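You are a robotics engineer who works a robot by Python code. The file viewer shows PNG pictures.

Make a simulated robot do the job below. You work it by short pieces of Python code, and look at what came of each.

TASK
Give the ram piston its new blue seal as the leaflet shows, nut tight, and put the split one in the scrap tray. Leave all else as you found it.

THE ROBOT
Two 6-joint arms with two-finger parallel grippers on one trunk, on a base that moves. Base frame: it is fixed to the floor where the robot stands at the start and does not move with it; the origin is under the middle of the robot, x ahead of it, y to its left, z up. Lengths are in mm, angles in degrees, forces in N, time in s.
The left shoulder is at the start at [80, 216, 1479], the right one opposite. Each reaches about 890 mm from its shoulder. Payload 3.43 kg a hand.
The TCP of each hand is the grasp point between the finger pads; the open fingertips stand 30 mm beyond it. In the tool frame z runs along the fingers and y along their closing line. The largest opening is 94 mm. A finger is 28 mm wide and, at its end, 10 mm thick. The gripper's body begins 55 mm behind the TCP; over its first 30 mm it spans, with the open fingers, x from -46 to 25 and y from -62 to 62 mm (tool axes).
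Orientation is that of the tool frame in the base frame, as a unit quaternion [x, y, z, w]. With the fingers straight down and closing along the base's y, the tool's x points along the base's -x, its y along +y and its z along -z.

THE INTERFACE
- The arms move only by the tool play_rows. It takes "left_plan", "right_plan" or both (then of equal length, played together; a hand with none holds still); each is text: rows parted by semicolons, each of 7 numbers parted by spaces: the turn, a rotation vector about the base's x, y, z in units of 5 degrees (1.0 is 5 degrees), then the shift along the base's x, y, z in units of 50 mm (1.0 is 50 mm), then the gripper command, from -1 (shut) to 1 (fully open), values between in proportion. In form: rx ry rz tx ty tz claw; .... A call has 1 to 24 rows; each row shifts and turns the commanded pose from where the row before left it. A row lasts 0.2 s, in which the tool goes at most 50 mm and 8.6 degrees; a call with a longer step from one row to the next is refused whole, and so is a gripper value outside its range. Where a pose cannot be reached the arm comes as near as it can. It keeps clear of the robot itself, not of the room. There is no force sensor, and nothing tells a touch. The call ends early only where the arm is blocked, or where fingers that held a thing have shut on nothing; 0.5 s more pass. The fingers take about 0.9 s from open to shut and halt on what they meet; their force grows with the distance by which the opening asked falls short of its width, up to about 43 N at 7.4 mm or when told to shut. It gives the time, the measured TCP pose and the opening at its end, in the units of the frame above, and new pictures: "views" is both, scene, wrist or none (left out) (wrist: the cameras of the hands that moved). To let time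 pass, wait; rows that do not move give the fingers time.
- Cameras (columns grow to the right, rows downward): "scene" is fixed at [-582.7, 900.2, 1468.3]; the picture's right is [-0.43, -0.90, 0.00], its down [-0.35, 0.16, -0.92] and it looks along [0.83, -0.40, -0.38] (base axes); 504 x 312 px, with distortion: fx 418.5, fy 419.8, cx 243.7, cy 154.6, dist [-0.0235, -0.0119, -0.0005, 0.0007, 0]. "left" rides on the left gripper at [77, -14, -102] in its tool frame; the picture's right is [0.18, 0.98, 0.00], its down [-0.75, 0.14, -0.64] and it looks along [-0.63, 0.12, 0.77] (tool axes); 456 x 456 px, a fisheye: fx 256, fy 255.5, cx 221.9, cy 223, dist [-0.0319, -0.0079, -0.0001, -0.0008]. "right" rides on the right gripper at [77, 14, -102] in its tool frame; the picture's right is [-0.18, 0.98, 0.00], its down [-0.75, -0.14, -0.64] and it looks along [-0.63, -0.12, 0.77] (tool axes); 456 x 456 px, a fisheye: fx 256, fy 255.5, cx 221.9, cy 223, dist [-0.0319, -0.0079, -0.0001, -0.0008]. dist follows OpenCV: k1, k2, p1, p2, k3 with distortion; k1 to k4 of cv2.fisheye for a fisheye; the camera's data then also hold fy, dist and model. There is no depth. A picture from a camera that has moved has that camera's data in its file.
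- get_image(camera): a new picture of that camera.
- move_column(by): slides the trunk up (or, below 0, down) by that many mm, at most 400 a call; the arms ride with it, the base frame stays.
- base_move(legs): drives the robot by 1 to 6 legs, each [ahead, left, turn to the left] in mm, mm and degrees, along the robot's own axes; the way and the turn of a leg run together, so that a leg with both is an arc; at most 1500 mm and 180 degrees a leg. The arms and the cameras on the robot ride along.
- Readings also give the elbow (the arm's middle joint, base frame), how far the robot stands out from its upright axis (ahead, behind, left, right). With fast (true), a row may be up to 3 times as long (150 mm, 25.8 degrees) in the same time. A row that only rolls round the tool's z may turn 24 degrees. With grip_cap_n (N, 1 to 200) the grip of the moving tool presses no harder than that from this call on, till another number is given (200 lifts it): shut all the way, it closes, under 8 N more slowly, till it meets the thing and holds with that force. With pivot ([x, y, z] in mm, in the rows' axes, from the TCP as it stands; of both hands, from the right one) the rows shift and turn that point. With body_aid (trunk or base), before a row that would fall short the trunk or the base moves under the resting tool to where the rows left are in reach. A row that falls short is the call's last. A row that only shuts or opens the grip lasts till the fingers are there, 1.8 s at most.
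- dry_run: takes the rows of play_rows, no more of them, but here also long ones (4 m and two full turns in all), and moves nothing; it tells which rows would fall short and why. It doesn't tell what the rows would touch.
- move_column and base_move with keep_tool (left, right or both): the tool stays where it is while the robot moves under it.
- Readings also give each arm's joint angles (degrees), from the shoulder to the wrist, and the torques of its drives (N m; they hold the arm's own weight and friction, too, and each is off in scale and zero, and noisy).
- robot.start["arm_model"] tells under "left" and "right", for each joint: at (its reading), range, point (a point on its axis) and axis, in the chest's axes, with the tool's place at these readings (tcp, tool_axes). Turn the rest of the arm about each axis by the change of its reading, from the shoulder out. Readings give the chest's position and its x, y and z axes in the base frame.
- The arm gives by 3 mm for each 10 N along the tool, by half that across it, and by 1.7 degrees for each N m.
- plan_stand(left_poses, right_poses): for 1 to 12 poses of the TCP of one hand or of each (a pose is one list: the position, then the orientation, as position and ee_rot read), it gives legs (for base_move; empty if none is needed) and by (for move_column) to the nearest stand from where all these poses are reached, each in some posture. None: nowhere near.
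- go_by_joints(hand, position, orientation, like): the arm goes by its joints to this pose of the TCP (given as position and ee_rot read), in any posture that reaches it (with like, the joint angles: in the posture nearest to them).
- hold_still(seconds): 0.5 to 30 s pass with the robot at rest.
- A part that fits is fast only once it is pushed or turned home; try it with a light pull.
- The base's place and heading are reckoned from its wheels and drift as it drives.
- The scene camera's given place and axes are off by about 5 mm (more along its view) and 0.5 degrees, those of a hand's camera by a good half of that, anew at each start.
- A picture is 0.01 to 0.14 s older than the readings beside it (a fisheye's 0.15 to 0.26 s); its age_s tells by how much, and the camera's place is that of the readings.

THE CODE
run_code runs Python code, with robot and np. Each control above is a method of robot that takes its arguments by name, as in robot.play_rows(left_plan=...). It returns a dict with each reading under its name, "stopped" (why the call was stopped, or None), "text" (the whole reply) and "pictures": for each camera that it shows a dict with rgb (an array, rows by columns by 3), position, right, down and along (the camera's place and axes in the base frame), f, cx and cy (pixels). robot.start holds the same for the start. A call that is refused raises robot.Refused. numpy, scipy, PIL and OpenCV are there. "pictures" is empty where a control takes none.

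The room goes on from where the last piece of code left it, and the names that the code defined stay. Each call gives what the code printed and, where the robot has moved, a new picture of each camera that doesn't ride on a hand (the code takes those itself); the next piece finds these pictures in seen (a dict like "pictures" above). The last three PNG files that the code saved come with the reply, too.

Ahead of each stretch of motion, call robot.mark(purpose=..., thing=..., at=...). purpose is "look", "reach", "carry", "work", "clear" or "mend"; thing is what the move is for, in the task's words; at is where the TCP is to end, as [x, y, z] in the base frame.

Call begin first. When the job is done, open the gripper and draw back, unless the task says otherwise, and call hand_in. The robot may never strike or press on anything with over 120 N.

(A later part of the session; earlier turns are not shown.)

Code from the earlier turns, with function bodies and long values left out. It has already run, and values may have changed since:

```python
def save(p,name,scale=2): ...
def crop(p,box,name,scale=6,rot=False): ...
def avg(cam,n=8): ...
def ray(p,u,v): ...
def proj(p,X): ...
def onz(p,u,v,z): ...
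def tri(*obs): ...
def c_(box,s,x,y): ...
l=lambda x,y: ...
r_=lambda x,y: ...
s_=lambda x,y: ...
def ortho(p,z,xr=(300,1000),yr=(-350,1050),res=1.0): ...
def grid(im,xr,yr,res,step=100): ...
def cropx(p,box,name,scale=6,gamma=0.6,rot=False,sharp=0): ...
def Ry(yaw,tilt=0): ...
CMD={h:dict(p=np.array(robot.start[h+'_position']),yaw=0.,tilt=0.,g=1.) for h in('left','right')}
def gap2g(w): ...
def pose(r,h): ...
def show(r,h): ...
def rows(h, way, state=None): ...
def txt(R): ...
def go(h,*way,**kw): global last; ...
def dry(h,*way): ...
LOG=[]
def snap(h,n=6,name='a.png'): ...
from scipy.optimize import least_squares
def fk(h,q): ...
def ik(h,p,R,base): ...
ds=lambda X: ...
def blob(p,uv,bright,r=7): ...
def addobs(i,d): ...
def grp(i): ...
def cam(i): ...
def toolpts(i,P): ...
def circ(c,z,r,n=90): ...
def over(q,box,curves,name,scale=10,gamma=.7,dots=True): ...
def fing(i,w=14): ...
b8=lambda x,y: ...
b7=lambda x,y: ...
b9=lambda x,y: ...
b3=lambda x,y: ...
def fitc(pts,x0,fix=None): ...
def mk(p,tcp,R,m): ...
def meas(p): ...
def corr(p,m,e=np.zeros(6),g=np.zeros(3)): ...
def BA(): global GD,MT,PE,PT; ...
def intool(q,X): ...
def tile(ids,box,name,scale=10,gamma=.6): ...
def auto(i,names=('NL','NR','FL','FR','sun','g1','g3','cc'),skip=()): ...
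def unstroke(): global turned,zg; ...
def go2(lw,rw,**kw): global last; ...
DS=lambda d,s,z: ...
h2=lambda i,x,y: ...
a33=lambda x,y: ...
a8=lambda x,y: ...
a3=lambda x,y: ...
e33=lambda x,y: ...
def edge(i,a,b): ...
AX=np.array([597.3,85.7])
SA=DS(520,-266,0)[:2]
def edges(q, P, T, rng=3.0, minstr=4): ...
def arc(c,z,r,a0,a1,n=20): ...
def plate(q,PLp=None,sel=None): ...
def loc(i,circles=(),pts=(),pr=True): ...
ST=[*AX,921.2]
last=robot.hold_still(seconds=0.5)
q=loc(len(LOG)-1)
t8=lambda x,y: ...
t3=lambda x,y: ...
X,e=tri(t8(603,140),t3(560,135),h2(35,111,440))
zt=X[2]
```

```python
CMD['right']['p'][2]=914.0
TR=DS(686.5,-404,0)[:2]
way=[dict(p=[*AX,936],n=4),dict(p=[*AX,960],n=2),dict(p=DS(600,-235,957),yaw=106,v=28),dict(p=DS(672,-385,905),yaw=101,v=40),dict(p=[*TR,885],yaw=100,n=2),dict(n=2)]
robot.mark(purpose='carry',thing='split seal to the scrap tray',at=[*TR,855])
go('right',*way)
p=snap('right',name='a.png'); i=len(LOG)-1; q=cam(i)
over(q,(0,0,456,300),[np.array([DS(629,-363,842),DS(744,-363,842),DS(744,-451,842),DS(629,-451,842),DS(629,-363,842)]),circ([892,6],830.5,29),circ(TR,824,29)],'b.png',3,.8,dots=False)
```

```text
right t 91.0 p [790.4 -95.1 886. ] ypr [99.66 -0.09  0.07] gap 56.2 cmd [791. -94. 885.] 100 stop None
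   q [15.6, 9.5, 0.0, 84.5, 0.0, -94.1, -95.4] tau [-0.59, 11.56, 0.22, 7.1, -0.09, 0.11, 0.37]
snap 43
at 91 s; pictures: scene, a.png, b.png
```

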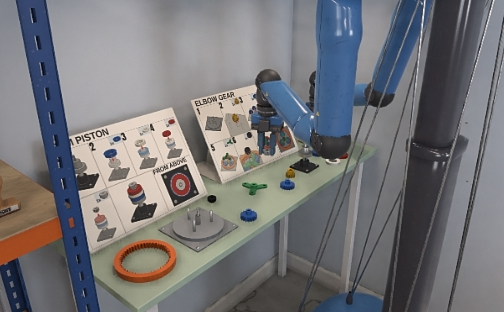

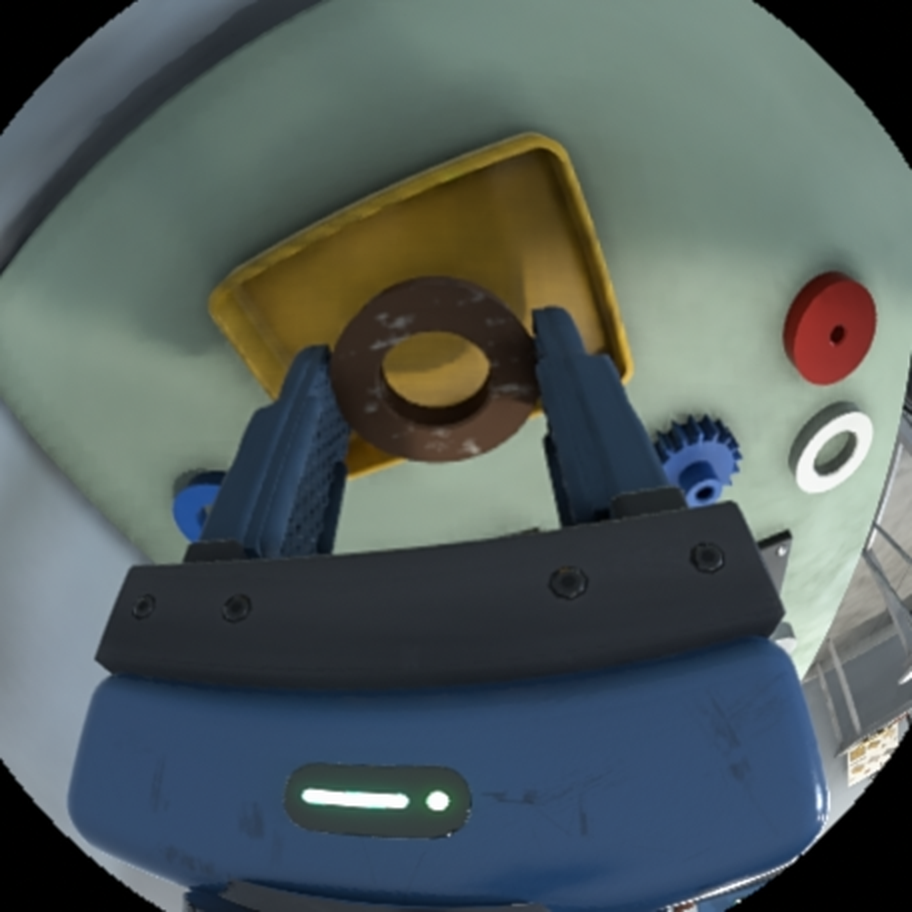

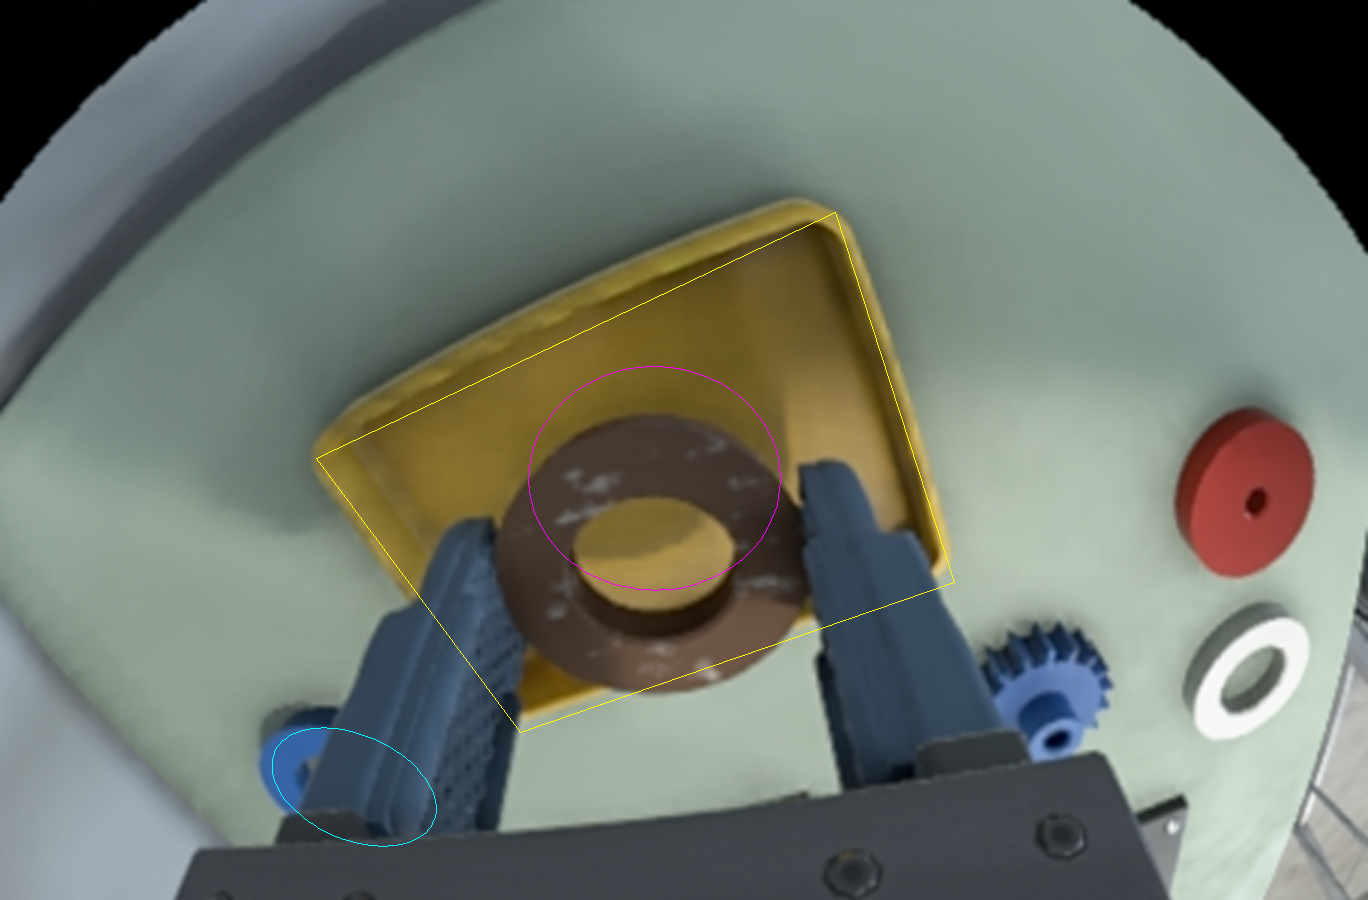

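```python
TR=DS(687,-406,0)[:2]
go('right',dict(p=[*TR,862],n=2),dict(p=[*TR,854.8],n=2))
robot.mark(purpose='clear',thing='split seal in the scrap tray',at=[*TR,885])
go('right',dict(g=gap2g(66),n=1))
p=snap('right',name='a.png')
# leaflet's right edge as the meet of two sight planes
def plane(i,a,b):
    o,d1=ray(*h2(i,*a)); _,d2=ray(*h2(i,*b)); n=np.cross(d1,d2); n/=np.linalg.norm(n); return n,n@o
pl=[plane(8,(564,246),(584,524)),plane(7,(628,406),(908,648)),plane(33,(172,121),(2,205))]
for z in (830,900,1000,1060,1100):
    A=np.array([n[:2] for n,c in pl]); b=np.array([c-n[2]*z for n,c in pl]); x=np.linalg.lstsq(A,b,rcond=None)[0]; print(ds(np.r_[x,z]),(A@x-b).round(1))
```

```text
right t 92.3 p [791.5 -96.6 854.8] ypr [99.66 -0.09  0.07] gap 56.2 cmd [792.3 -95.6 854.8] 100 stop None
   q [15.8, 10.2, 0.0, 78.1, 0.0, -88.4, -95.6] tau [-0.78, 12.01, 0.18, 6.3, -0.11, 0.22, 0.33]
right t 93.0 p [791.7 -95.3 853.8] ypr [99.66 -0.09  0.07] gap 66.3 cmd [792.3 -95.6 854.8] 100 stop None
   q [15.8, 10.2, 0.0, 78.0, 0.1, -88.2, -95.6] tau [-0.76, 12.37, 0.1, 6.38, -0.12, 0.17, 0.32]
snap 44
[ 690.6 -280.1  830. ] [-0.1 -0.1  0.2]
[ 729.8 -283.5  900. ] [-0.2 -0.2  0.3]
[ 785.8 -288.3 1000. ] [-0.3 -0.2  0.5]
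[ 819.4 -291.2 1060. ] [-0.4 -0.3  0.6]
[ 841.8 -293.1 1100. ] [-0.4 -0.3  0.6]
at 93 s; pictures: scene, a.png
```

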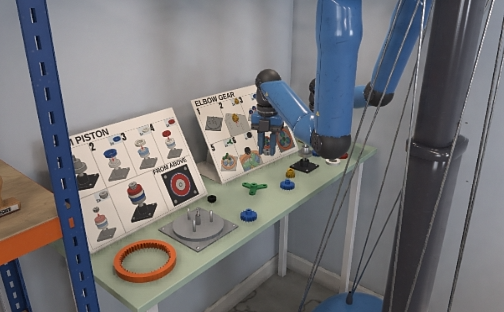

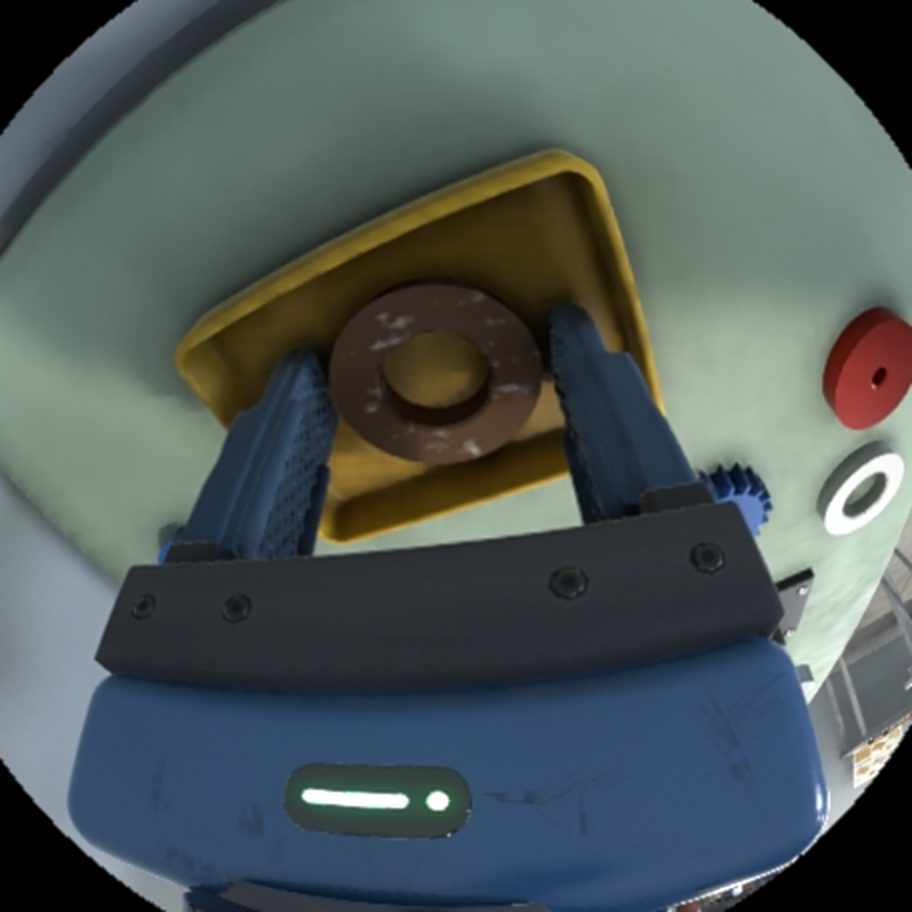

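```python
NS=DS(821,-357,0)[:2]
way=[dict(p=[*TR,884],n=2),dict(p=DS(790,-375,884),yaw=108,g=gap2g(74),v=30),dict(p=[*NS,878],yaw=109,g=gap2g(76),n=3),dict(n=2)]
dry('right',*way,dict(p=[*NS,851]))
robot.mark(purpose='reach',thing='new blue seal',at=[*NS,852])
go('right',*way)
p=snap('right',name='a.png'); i=len(LOG)-1; q=cam(i)
over(q,(140,90,300,250),[circ(NS,830.5,29),circ(NS,830.5,15.5)],'b.png',7,.7)
print(last['chest position'])
```

```text
every row is in reach
right t 95.5 p [894.8   3.5 879.1] ypr [108.8    0.16   0.03] gap 74.5 cmd [895.3   3.1 878. ] 109 stop None
   q [5.8, 33.1, 0.0, 47.1, -0.1, -80.3, -94.8] tau [-0.48, 18.25, -0.11, 6.55, -0.07, 0.16, 0.29]
snap 45
[227.1, 49.5, 1455.7]
at 96 s; pictures: scene, a.png, b.png
```

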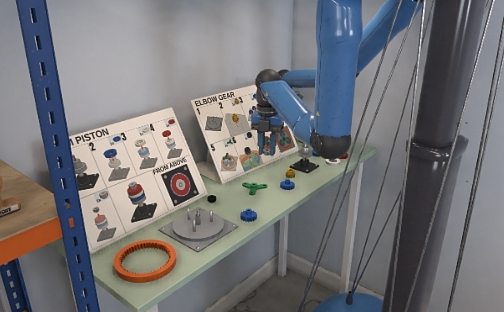

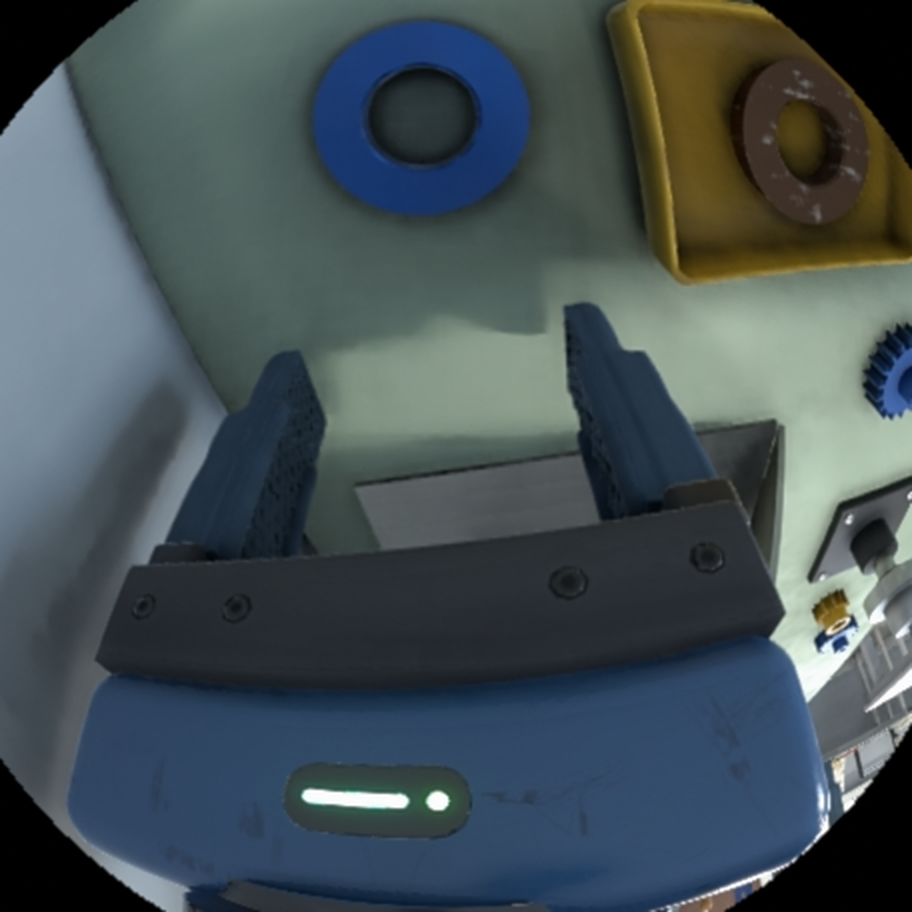

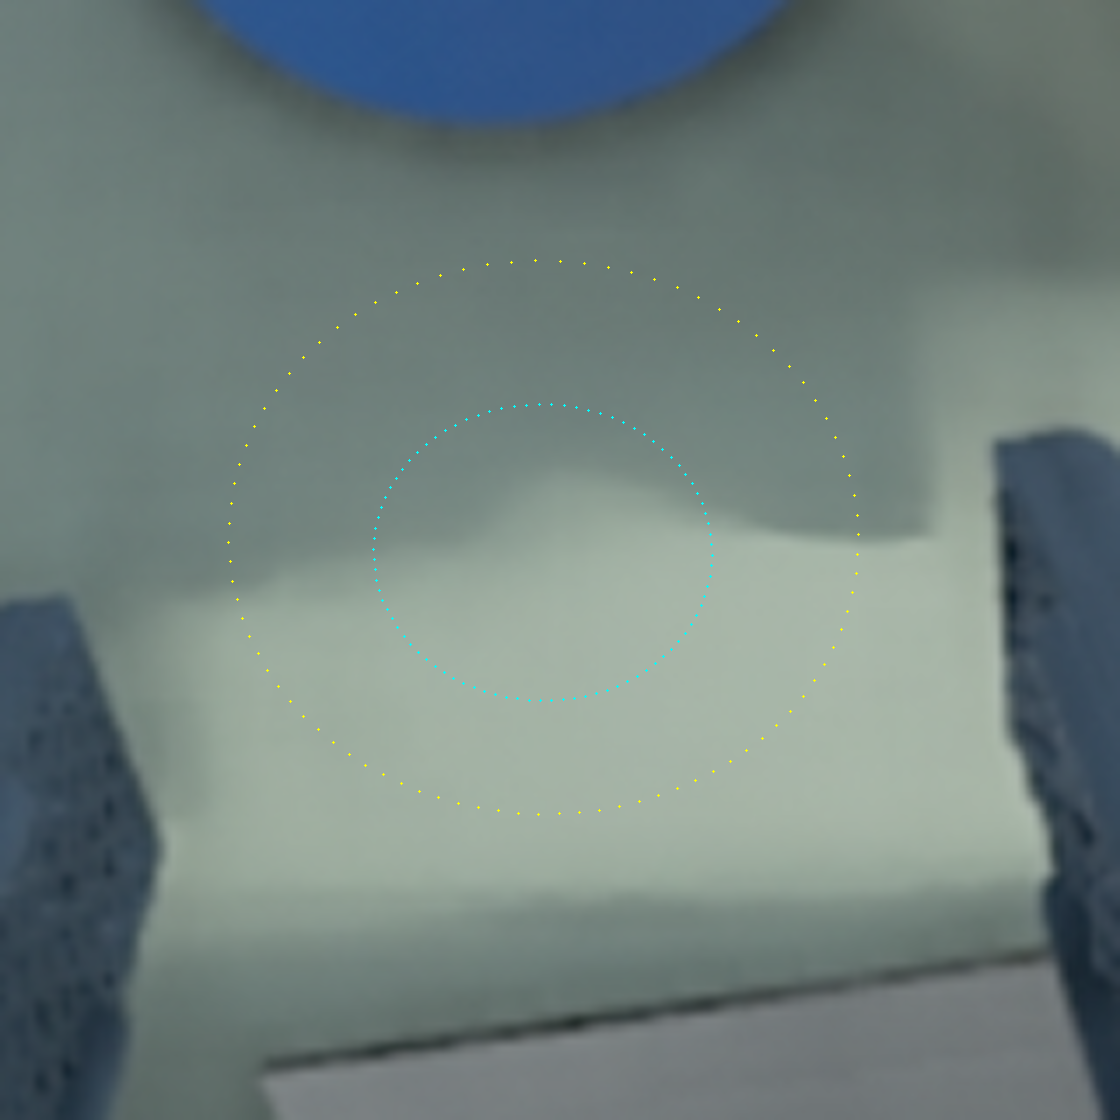

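```python
def fitring(i,c,z,r,a0=0,a1=360,freez=False,n=48):
    q=cam(i); x=np.array([c[0],c[1],z,r],float)
    for rng in (5,2):
        P,T=arc(x[:2],x[2],x[3],a0,a1,n); U,N,ok=edges(q,P,T,rng,2)
        def full(y): return np.array([y[0],y[1],y[2],r]) if freez else np.array([y[0],y[1],z,y[2]])
        def f(y):
            y=full(y); return ((proj(q,arc(y[:2],y[2],y[3],a0,a1,n)[0])-U)*N).sum(1)[ok]
        s=least_squares(f,x[[0,1,2 if freez else 3]],loss='soft_l1',f_scale=.3); x=full(s.x)
    print('ring',i,x.round(2),'rms %.2f'%s.fun.std(),ok.sum(),'in tool',intool(q,x[:3])); return x
p=snap('right',name='a.png'); i=len(LOG)-1; q=cam(i)
c=onz(*h2(i,422,116),830.5); print(c,ds(c))
x=fitring(i,c,830.5,29); print(ds(x[:3]))
L=lambda *P:np.vstack([np.linspace(a,b,20) for a,b in zip(P,P[1:])])
over(q,(0,0,456,330),[L(DS(629,-363,842),DS(744,-363,842),DS(744,-451,842),DS(629,-451,842)),circ(x,830.5,x[3]),L(DS(685,-280,822),DS(869,-295,824)),L(DS(907,-300,820.5),DS(907,-500,820.5))],'b.png',3,.8)
cropx(p,(145,0,280,120),'c.png',8,.55)
```

```text
snap 46
[908.58977319 -66.95503221 830.5       ] [ 805.  -426.5  830.5]
ring 46 [909.11 -66.6  830.5   29.61] rms 0.10 48 in tool [70.2  8.5 48. ]
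[ 805.7 -426.4  830.5]
at 96 s; pictures: a.png, b.png, c.png
```

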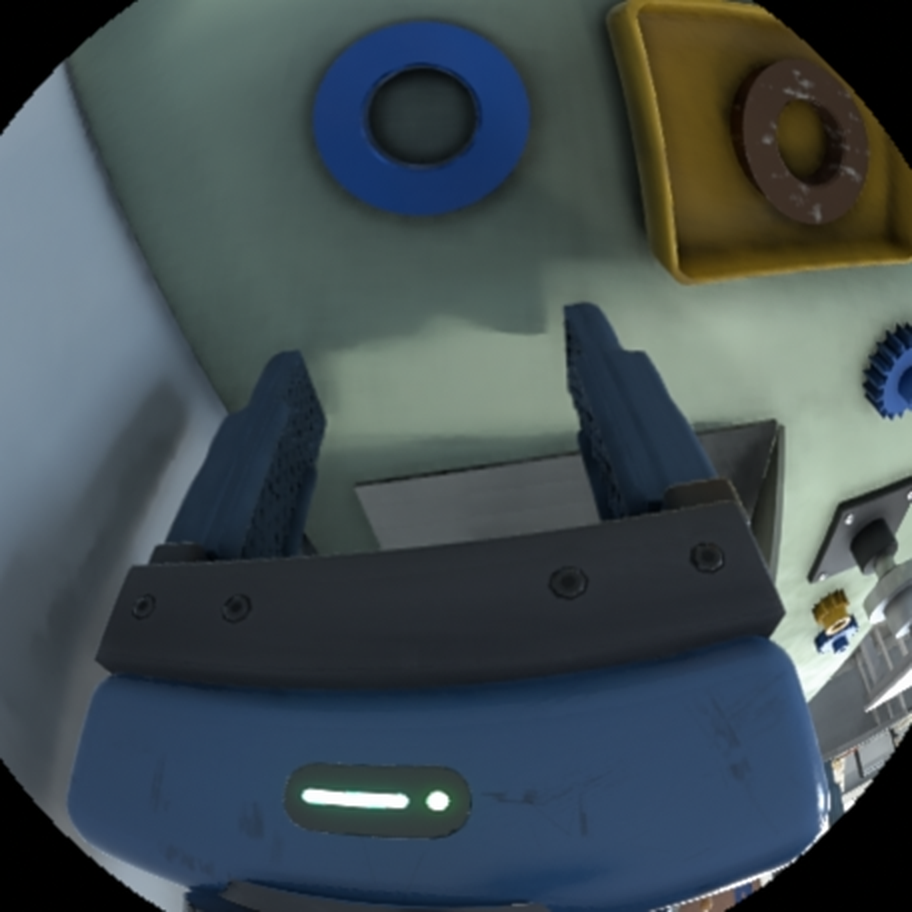

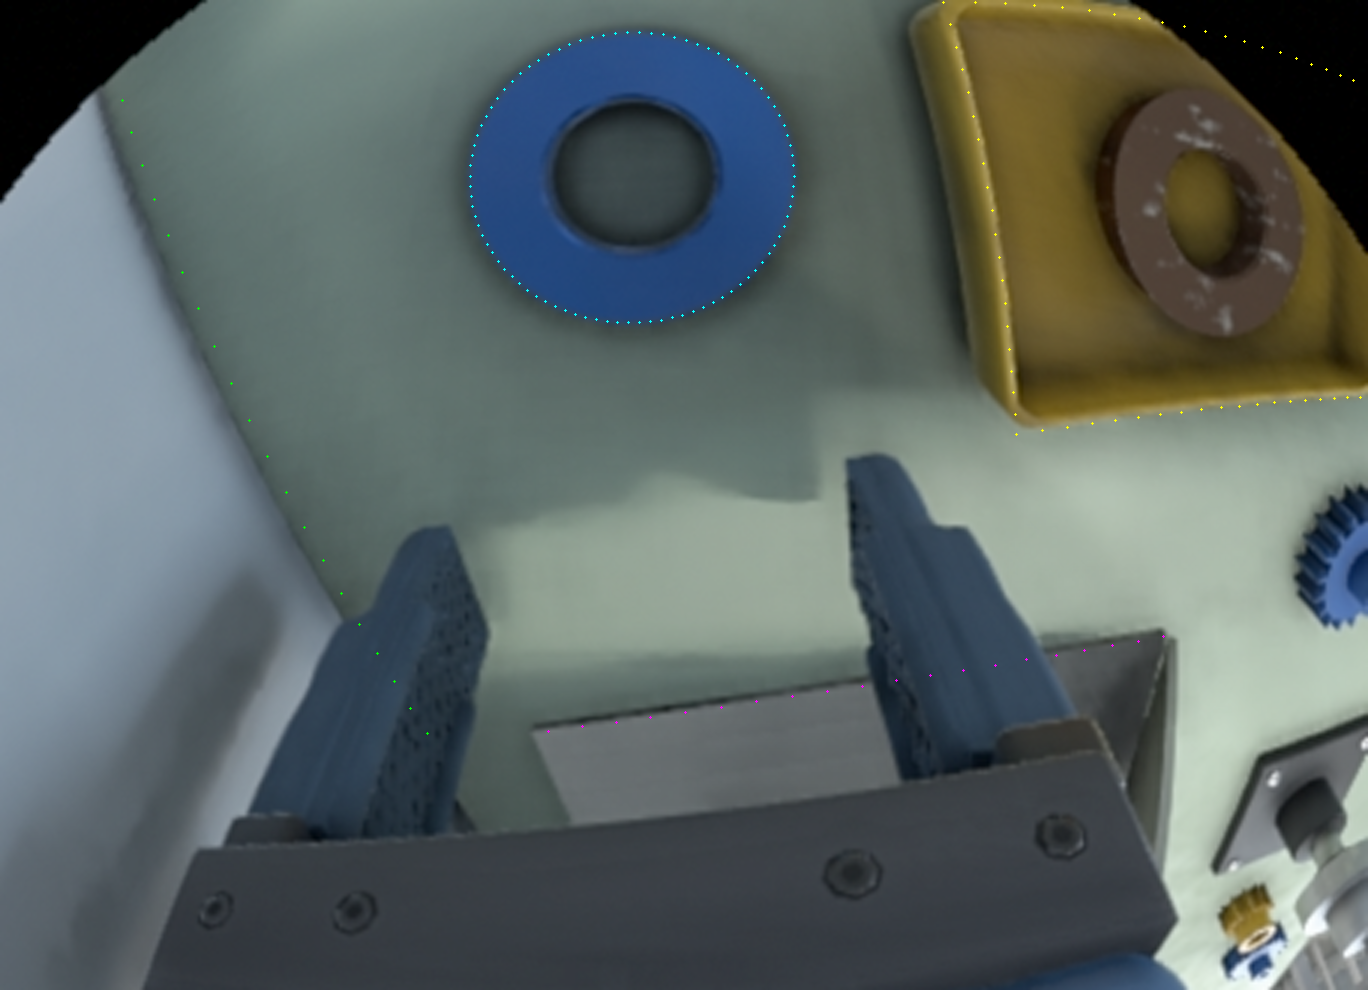

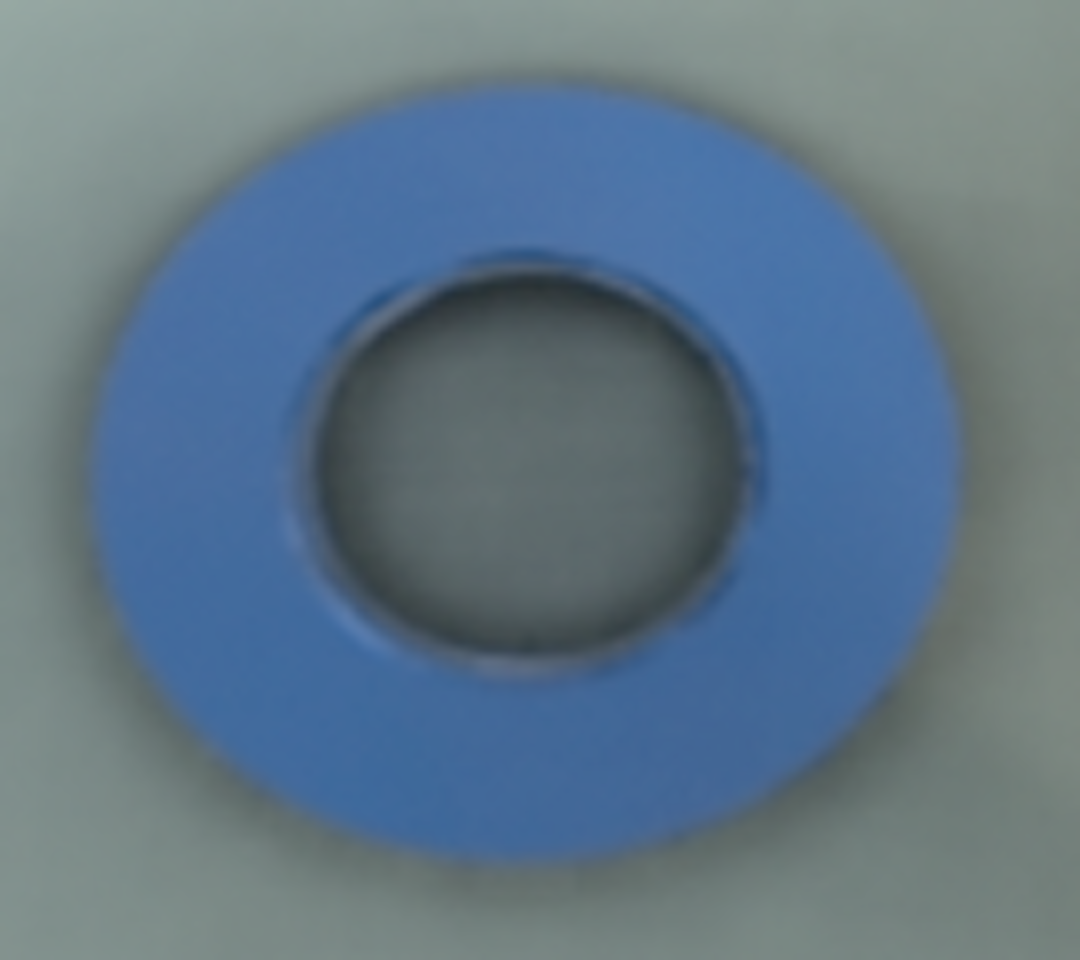

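```python
NS=x[:2].copy()
way=[dict(p=[*NS,875],yaw=70,n=6),dict(n=2)]
dry('right',*way,dict(p=[*NS,851]))
robot.mark(purpose='reach',thing='new blue seal',at=[*NS,852])
go('right',*way)
p=snap('right',name='a.png'); i=len(LOG)-1; q=cam(i)
x=fitring(i,NS,830.5,29.5); x=fitring(i,NS,830.5,29.5,freez=True)
over(q,(140,90,300,250),[circ(x,x[2],29.5),circ(x,x[2],15.5)],'b.png',7,.7); print(q['T'])
```

```text
every row is in reach
right t 97.3 p [909.3 -65.9 875.3] ypr [69.96 -0.13  0.19] gap 74.5 cmd [909.1 -66.6 875. ] 70 stop None
   q [13.6, 33.7, 0.0, 45.3, 0.2, -79.2, -63.8] tau [-0.32, 19.29, 0.14, 6.11, -0.17, 0.23, 0.28]
snap 47
ring 47 [910.8  -63.85 830.5   29.71] rms 0.17 48 in tool [-2.6 -1.7 44.7]
ring 47 [910.49 -64.33 831.52  29.5 ] rms 0.17 48 in tool [-2.1 -1.6 43.7]
[908.3862893  -65.89759445 875.20302013]
at 97 s; pictures: scene, a.png, b.png
```

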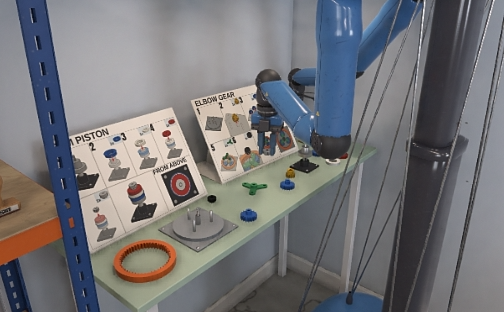

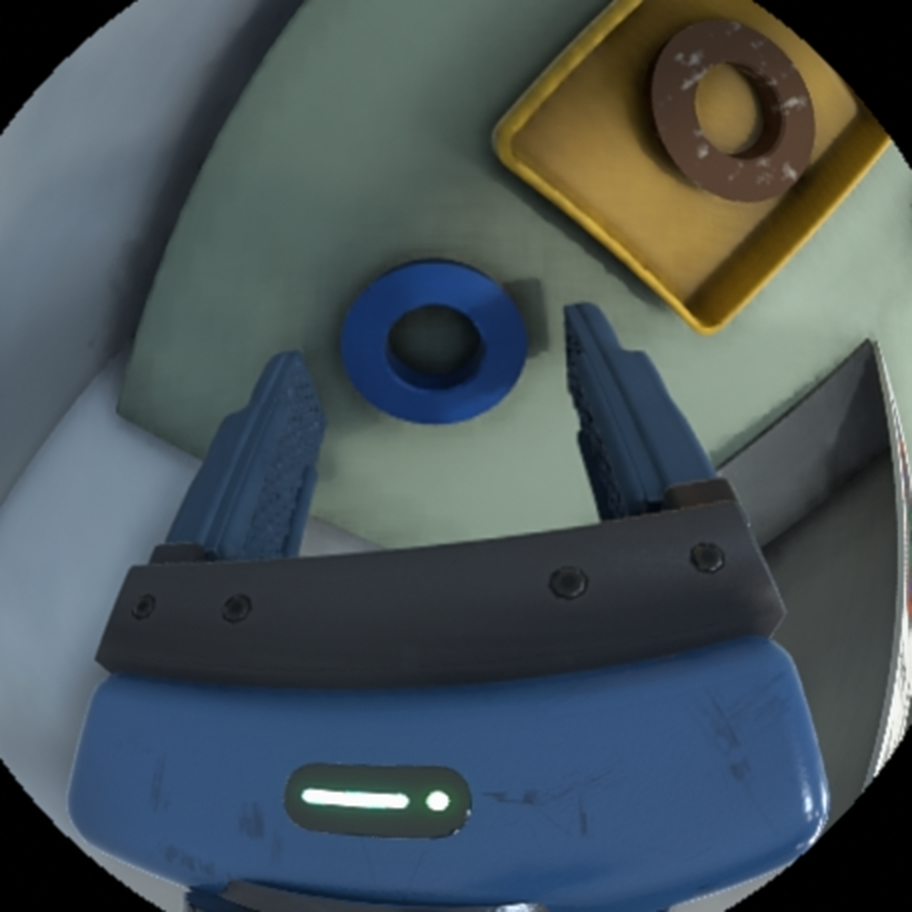

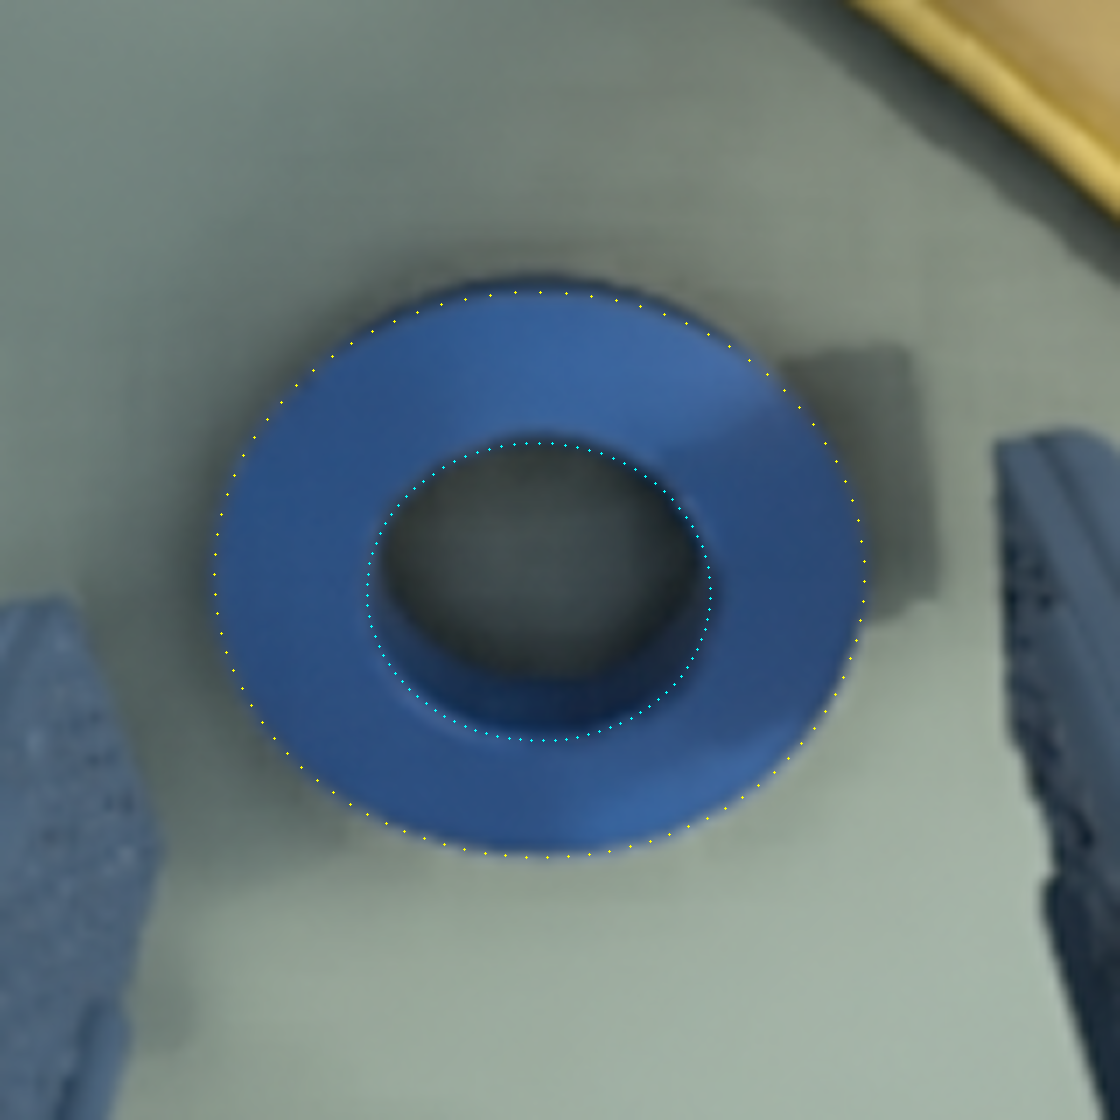

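```python
fitring(41,AX,893,29.3,-40,200); fitring(38,AX,903,27.6,0,200); fitring(33,AX,913,26,0,360)
q=cam(47); dlt=np.r_[x[:2]-q['T'][:2],0]; print(dlt)
tgt=CMD['right']['p']+dlt*.9+[0,0,-22.0]
go('right',dict(p=tgt+[0,0,7],g=gap2g(72),n=2),dict(p=tgt,g=gap2g(68),n=2),dict(g=-1,n=1))
p=snap('right',name='a.png'); i=len(LOG)-1; q=cam(i)
x=fitring(i,q['T'],q['T'][2]-21.5,29.5,freez=True)
over(q,(140,90,300,250),[circ(x,x[2],29.5),circ(x,x[2],15.5)],'b.png',7,.7); print(q['T'])
```

```text
ring 41 [597.33  85.58 893.    29.25] rms 0.29 48 in tool [-0.8  0.9 39.4]
ring 38 [597.28  85.87 903.    27.75] rms 0.27 48 in tool [ 0.8 -1.4 37.4]
ring 33 [597.32  85.72 913.    25.92] rms 0.26 47 in tool [-0.9 -0.6 57.1]
[2.10781889 1.5662757  0.        ]
right t 99.5 p [911.7 -64.  853.2] ypr [70.05  0.04 -0.25] gap 56.6 cmd [911.  -65.2 853. ] 70 stop None
   q [13.4, 36.8, 0.0, 35.6, -0.1, -72.2, -63.5] tau [-0.7, 19.39, 0.0, 6.3, -0.1, 0.15, 0.32]
snap 48
ring 48 [911.62 -64.67 830.42  29.5 ] rms 0.45 48 in tool [-0.2 -0.4 21.9]
[911.14820388 -64.69935537 852.35676542]
at 100 s; pictures: scene, a.png, b.png
```

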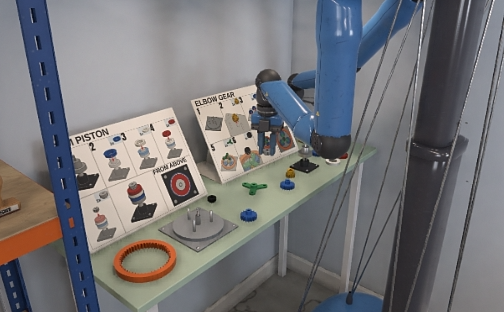

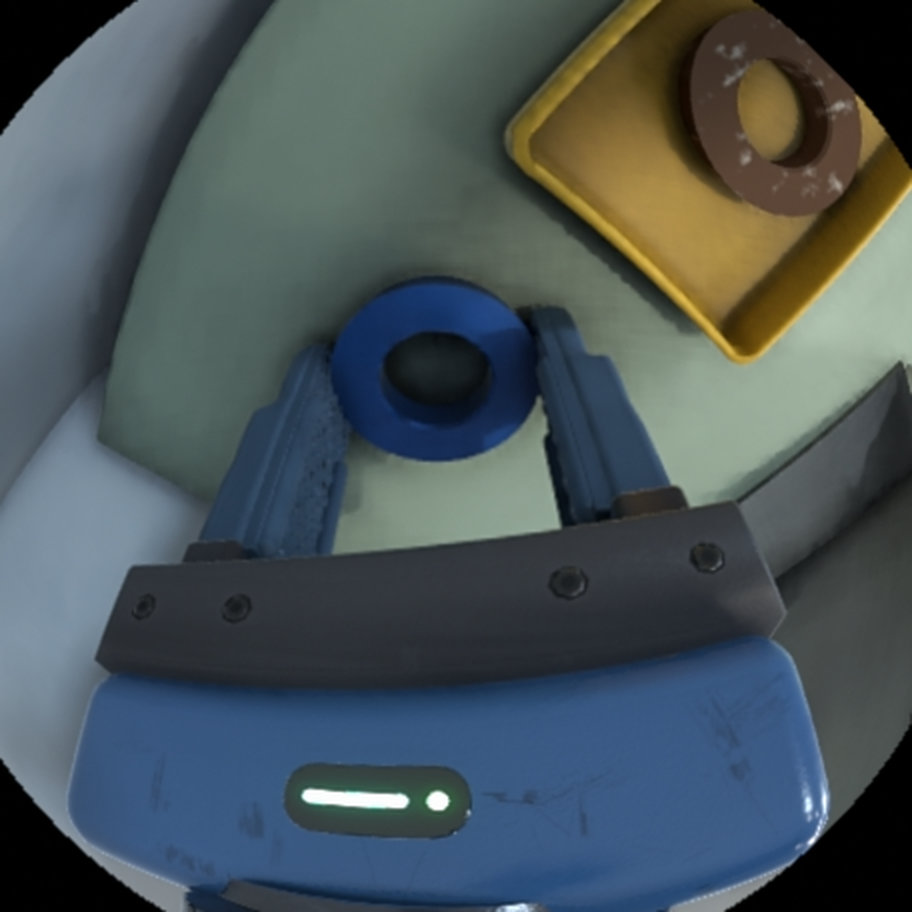

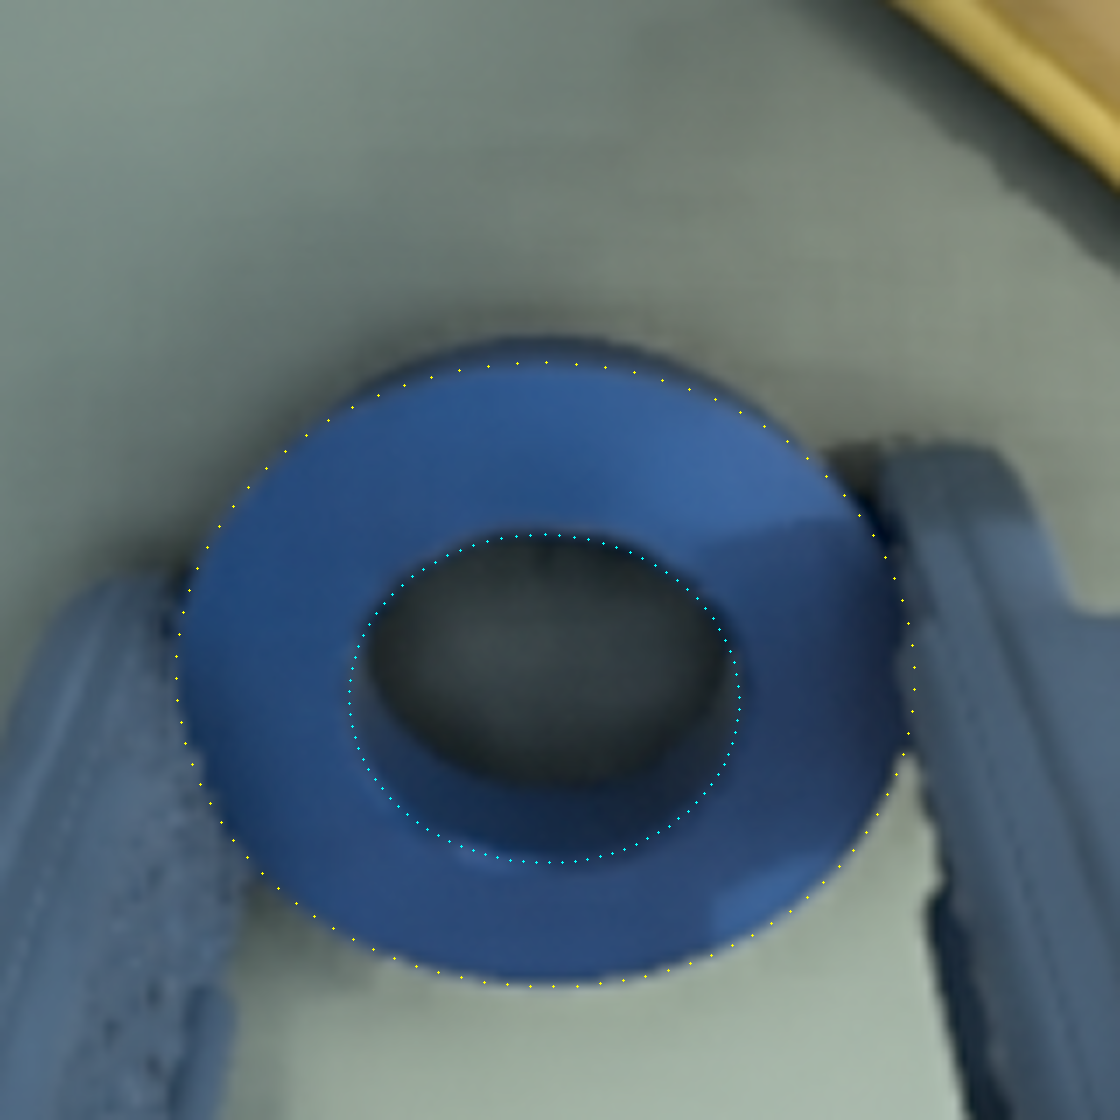

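```python
robot.mark(purpose='carry',thing='new blue seal onto the piston',at=[*AX,915])
c0=CMD['right']['p'].copy()
go('right',dict(p=c0+[0,0,12],n=1),dict(p=c0+[-4,0,36],n=1),dict(p=DS(650,-375,925),yaw=92,v=35),dict(p=DS(590,-245,963),yaw=105,v=38),dict(p=[*AX,963],yaw=108,n=4),dict(p=[*AX,940],n=3),dict(n=3))
p=snap('right',name='a.png'); i=len(LOG)-1; q=loc(i)
x=fitring(i,q['T'],q['T'][2]-21.5,29.4,freez=True)
over(q,(140,70,300,250),[plate(q)[0],circ(x,x[2],29.4),circ(x,x[2],15.5),circ(AX,921.2,3.3,20),circ(AX,903,4,20),circ(AX,903,14.6,40)],'b.png',7,.7)
```

```text
right t 103.8 p [595.8  86.4 939.6] ypr [107.98   0.19  -0.13] gap 56.6 cmd [597.3  85.7 940. ] 108 stop None
   q [-23.9, -7.4, 0.0, 113.4, -0.1, -106.0, -64.2] tau [-0.61, 5.95, 0.16, 6.72, -0.09, 0.12, 0.29]
snap 49
49 T [596.28  86.27 940.34] zaxis [ 0.0018 -0.0021 -1.    ] e [ 0.33  1.38  0.99  0.03 -0.02  0.01] rms 0.09 0 axis in tool [ 0.8 -0.8 25. ]
ring 49 [596.7   84.23 920.56  29.4 ] rms 0.78 39 in tool [ 2.   0.3 19.8]
at 104 s; pictures: scene, a.png, b.png
```

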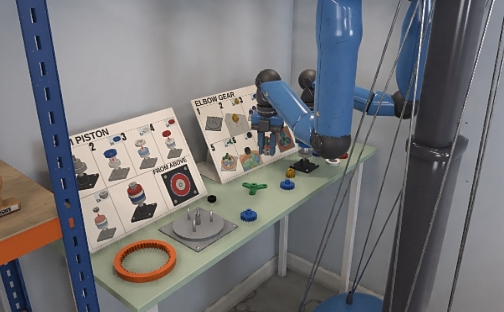

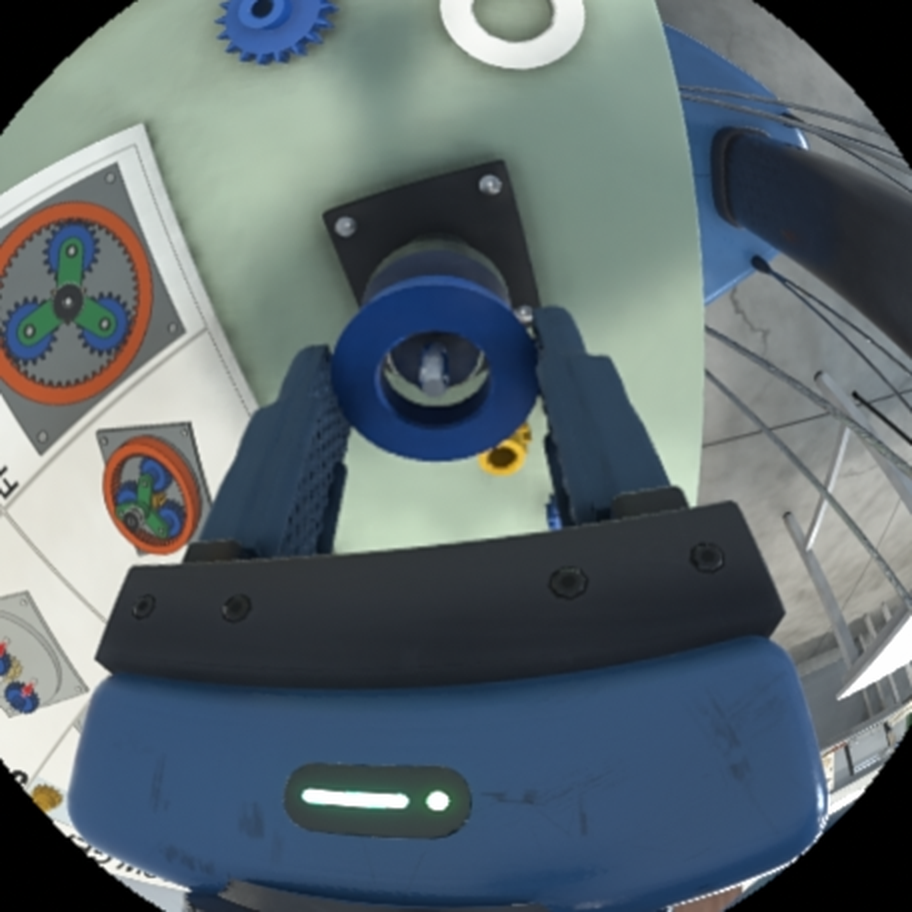

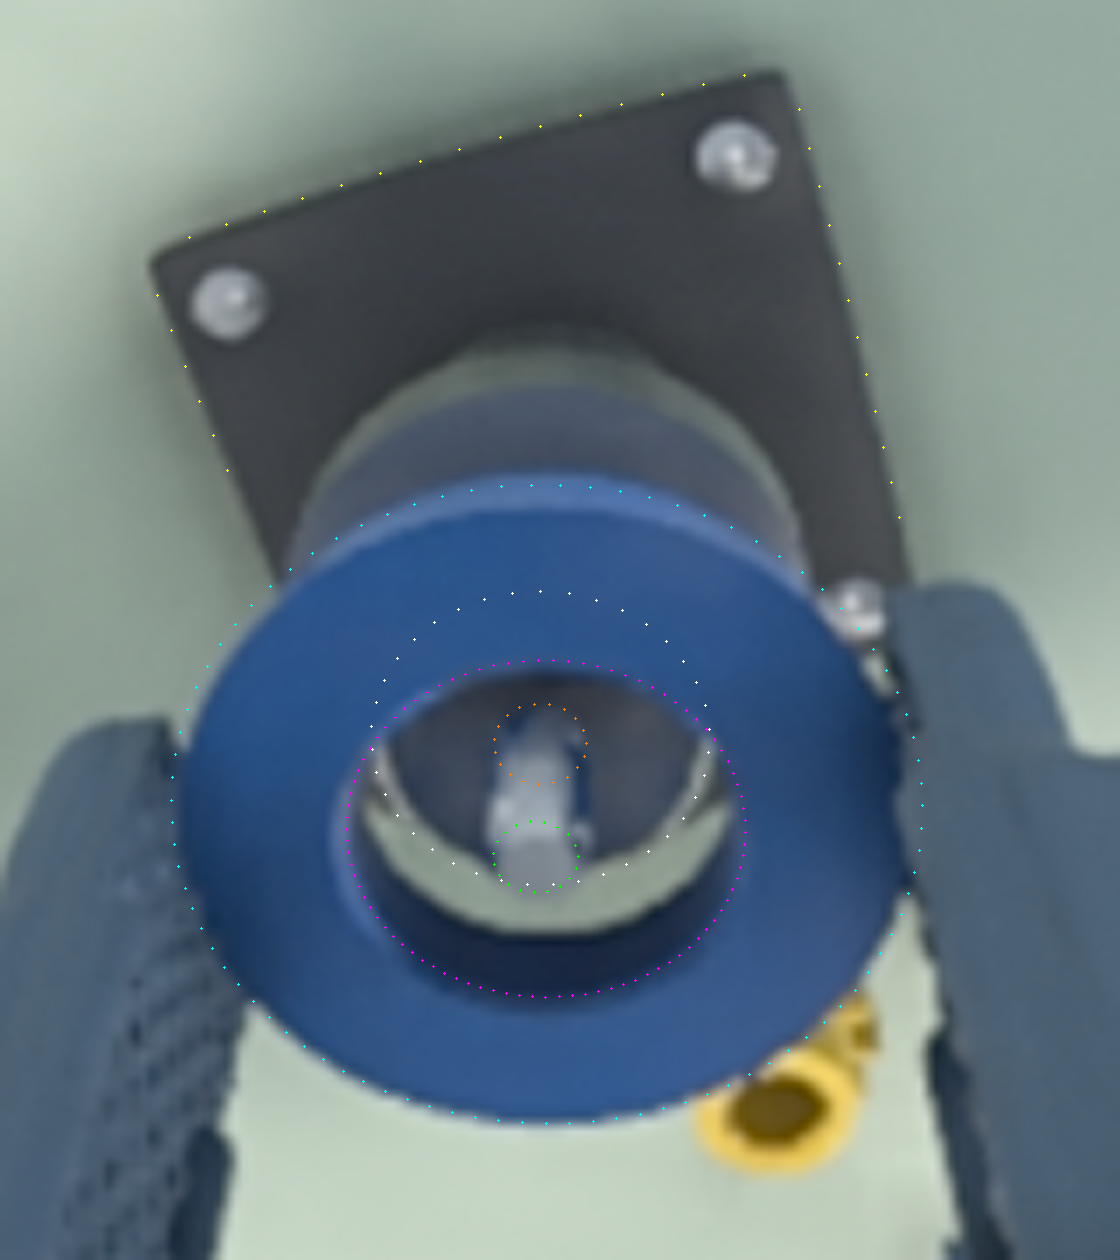

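```python
q=loc(49,pts=[(ST,c_((140,70),7,535,864))])
CMD['right']['p']=np.array([596.5,85.8,940.0])
r=go('right',dict(p=[*AX,937],n=2),dict(p=[*AX,929],n=4),dict(n=1))
if r['right_position'][2]<931.3:
    r=go('right',dict(p=[*AX,917],n=3),dict(p=[*AX,912.5],n=2),dict(n=2))
p=snap('right',name='a.png'); i=len(LOG)-1; q=loc(i)
tile([42,i],(150,80,290,260),'b.png',6,.7)
```

```text
49 T [596.3   85.98 939.9 ] zaxis [ 0.0015  0.0007 -1.    ] e [ 0.35  1.1   0.55  0.19 -0.01  0.02] rms 0.15 1 axis in tool [ 0.6 -0.8 25. ]
right t 105.3 p [597.7  85.6 929.8] ypr [107.98   0.19  -0.13] gap 56.6 cmd [597.3  85.7 929. ] 108 stop None
   q [-23.7, -7.5, 0.0, 111.6, -0.1, -104.1, -64.3] tau [-0.62, 5.81, 0.12, 6.48, -0.25, 0.37, 0.32]
right t 106.8 p [598.1  85.4 913.8] ypr [107.98   0.19  -0.13] gap 56.6 cmd [597.3  85.7 912.5] 108 stop None
   q [-23.8, -7.8, 0.0, 109.1, -0.1, -101.2, -64.3] tau [-0.76, 5.35, 0.1, 5.68, -0.05, 0.19, 0.31]
snap 50
50 T [597.44  86.07 914.54] zaxis [ 0.0036 -0.0014 -1.    ] e [-0.14  1.3   1.02 -0.   -0.01 -0.05] rms 0.12 1 axis in tool [ 0.2  0.3 25. ]
at 107 s; pictures: scene, a.png, b.png
```

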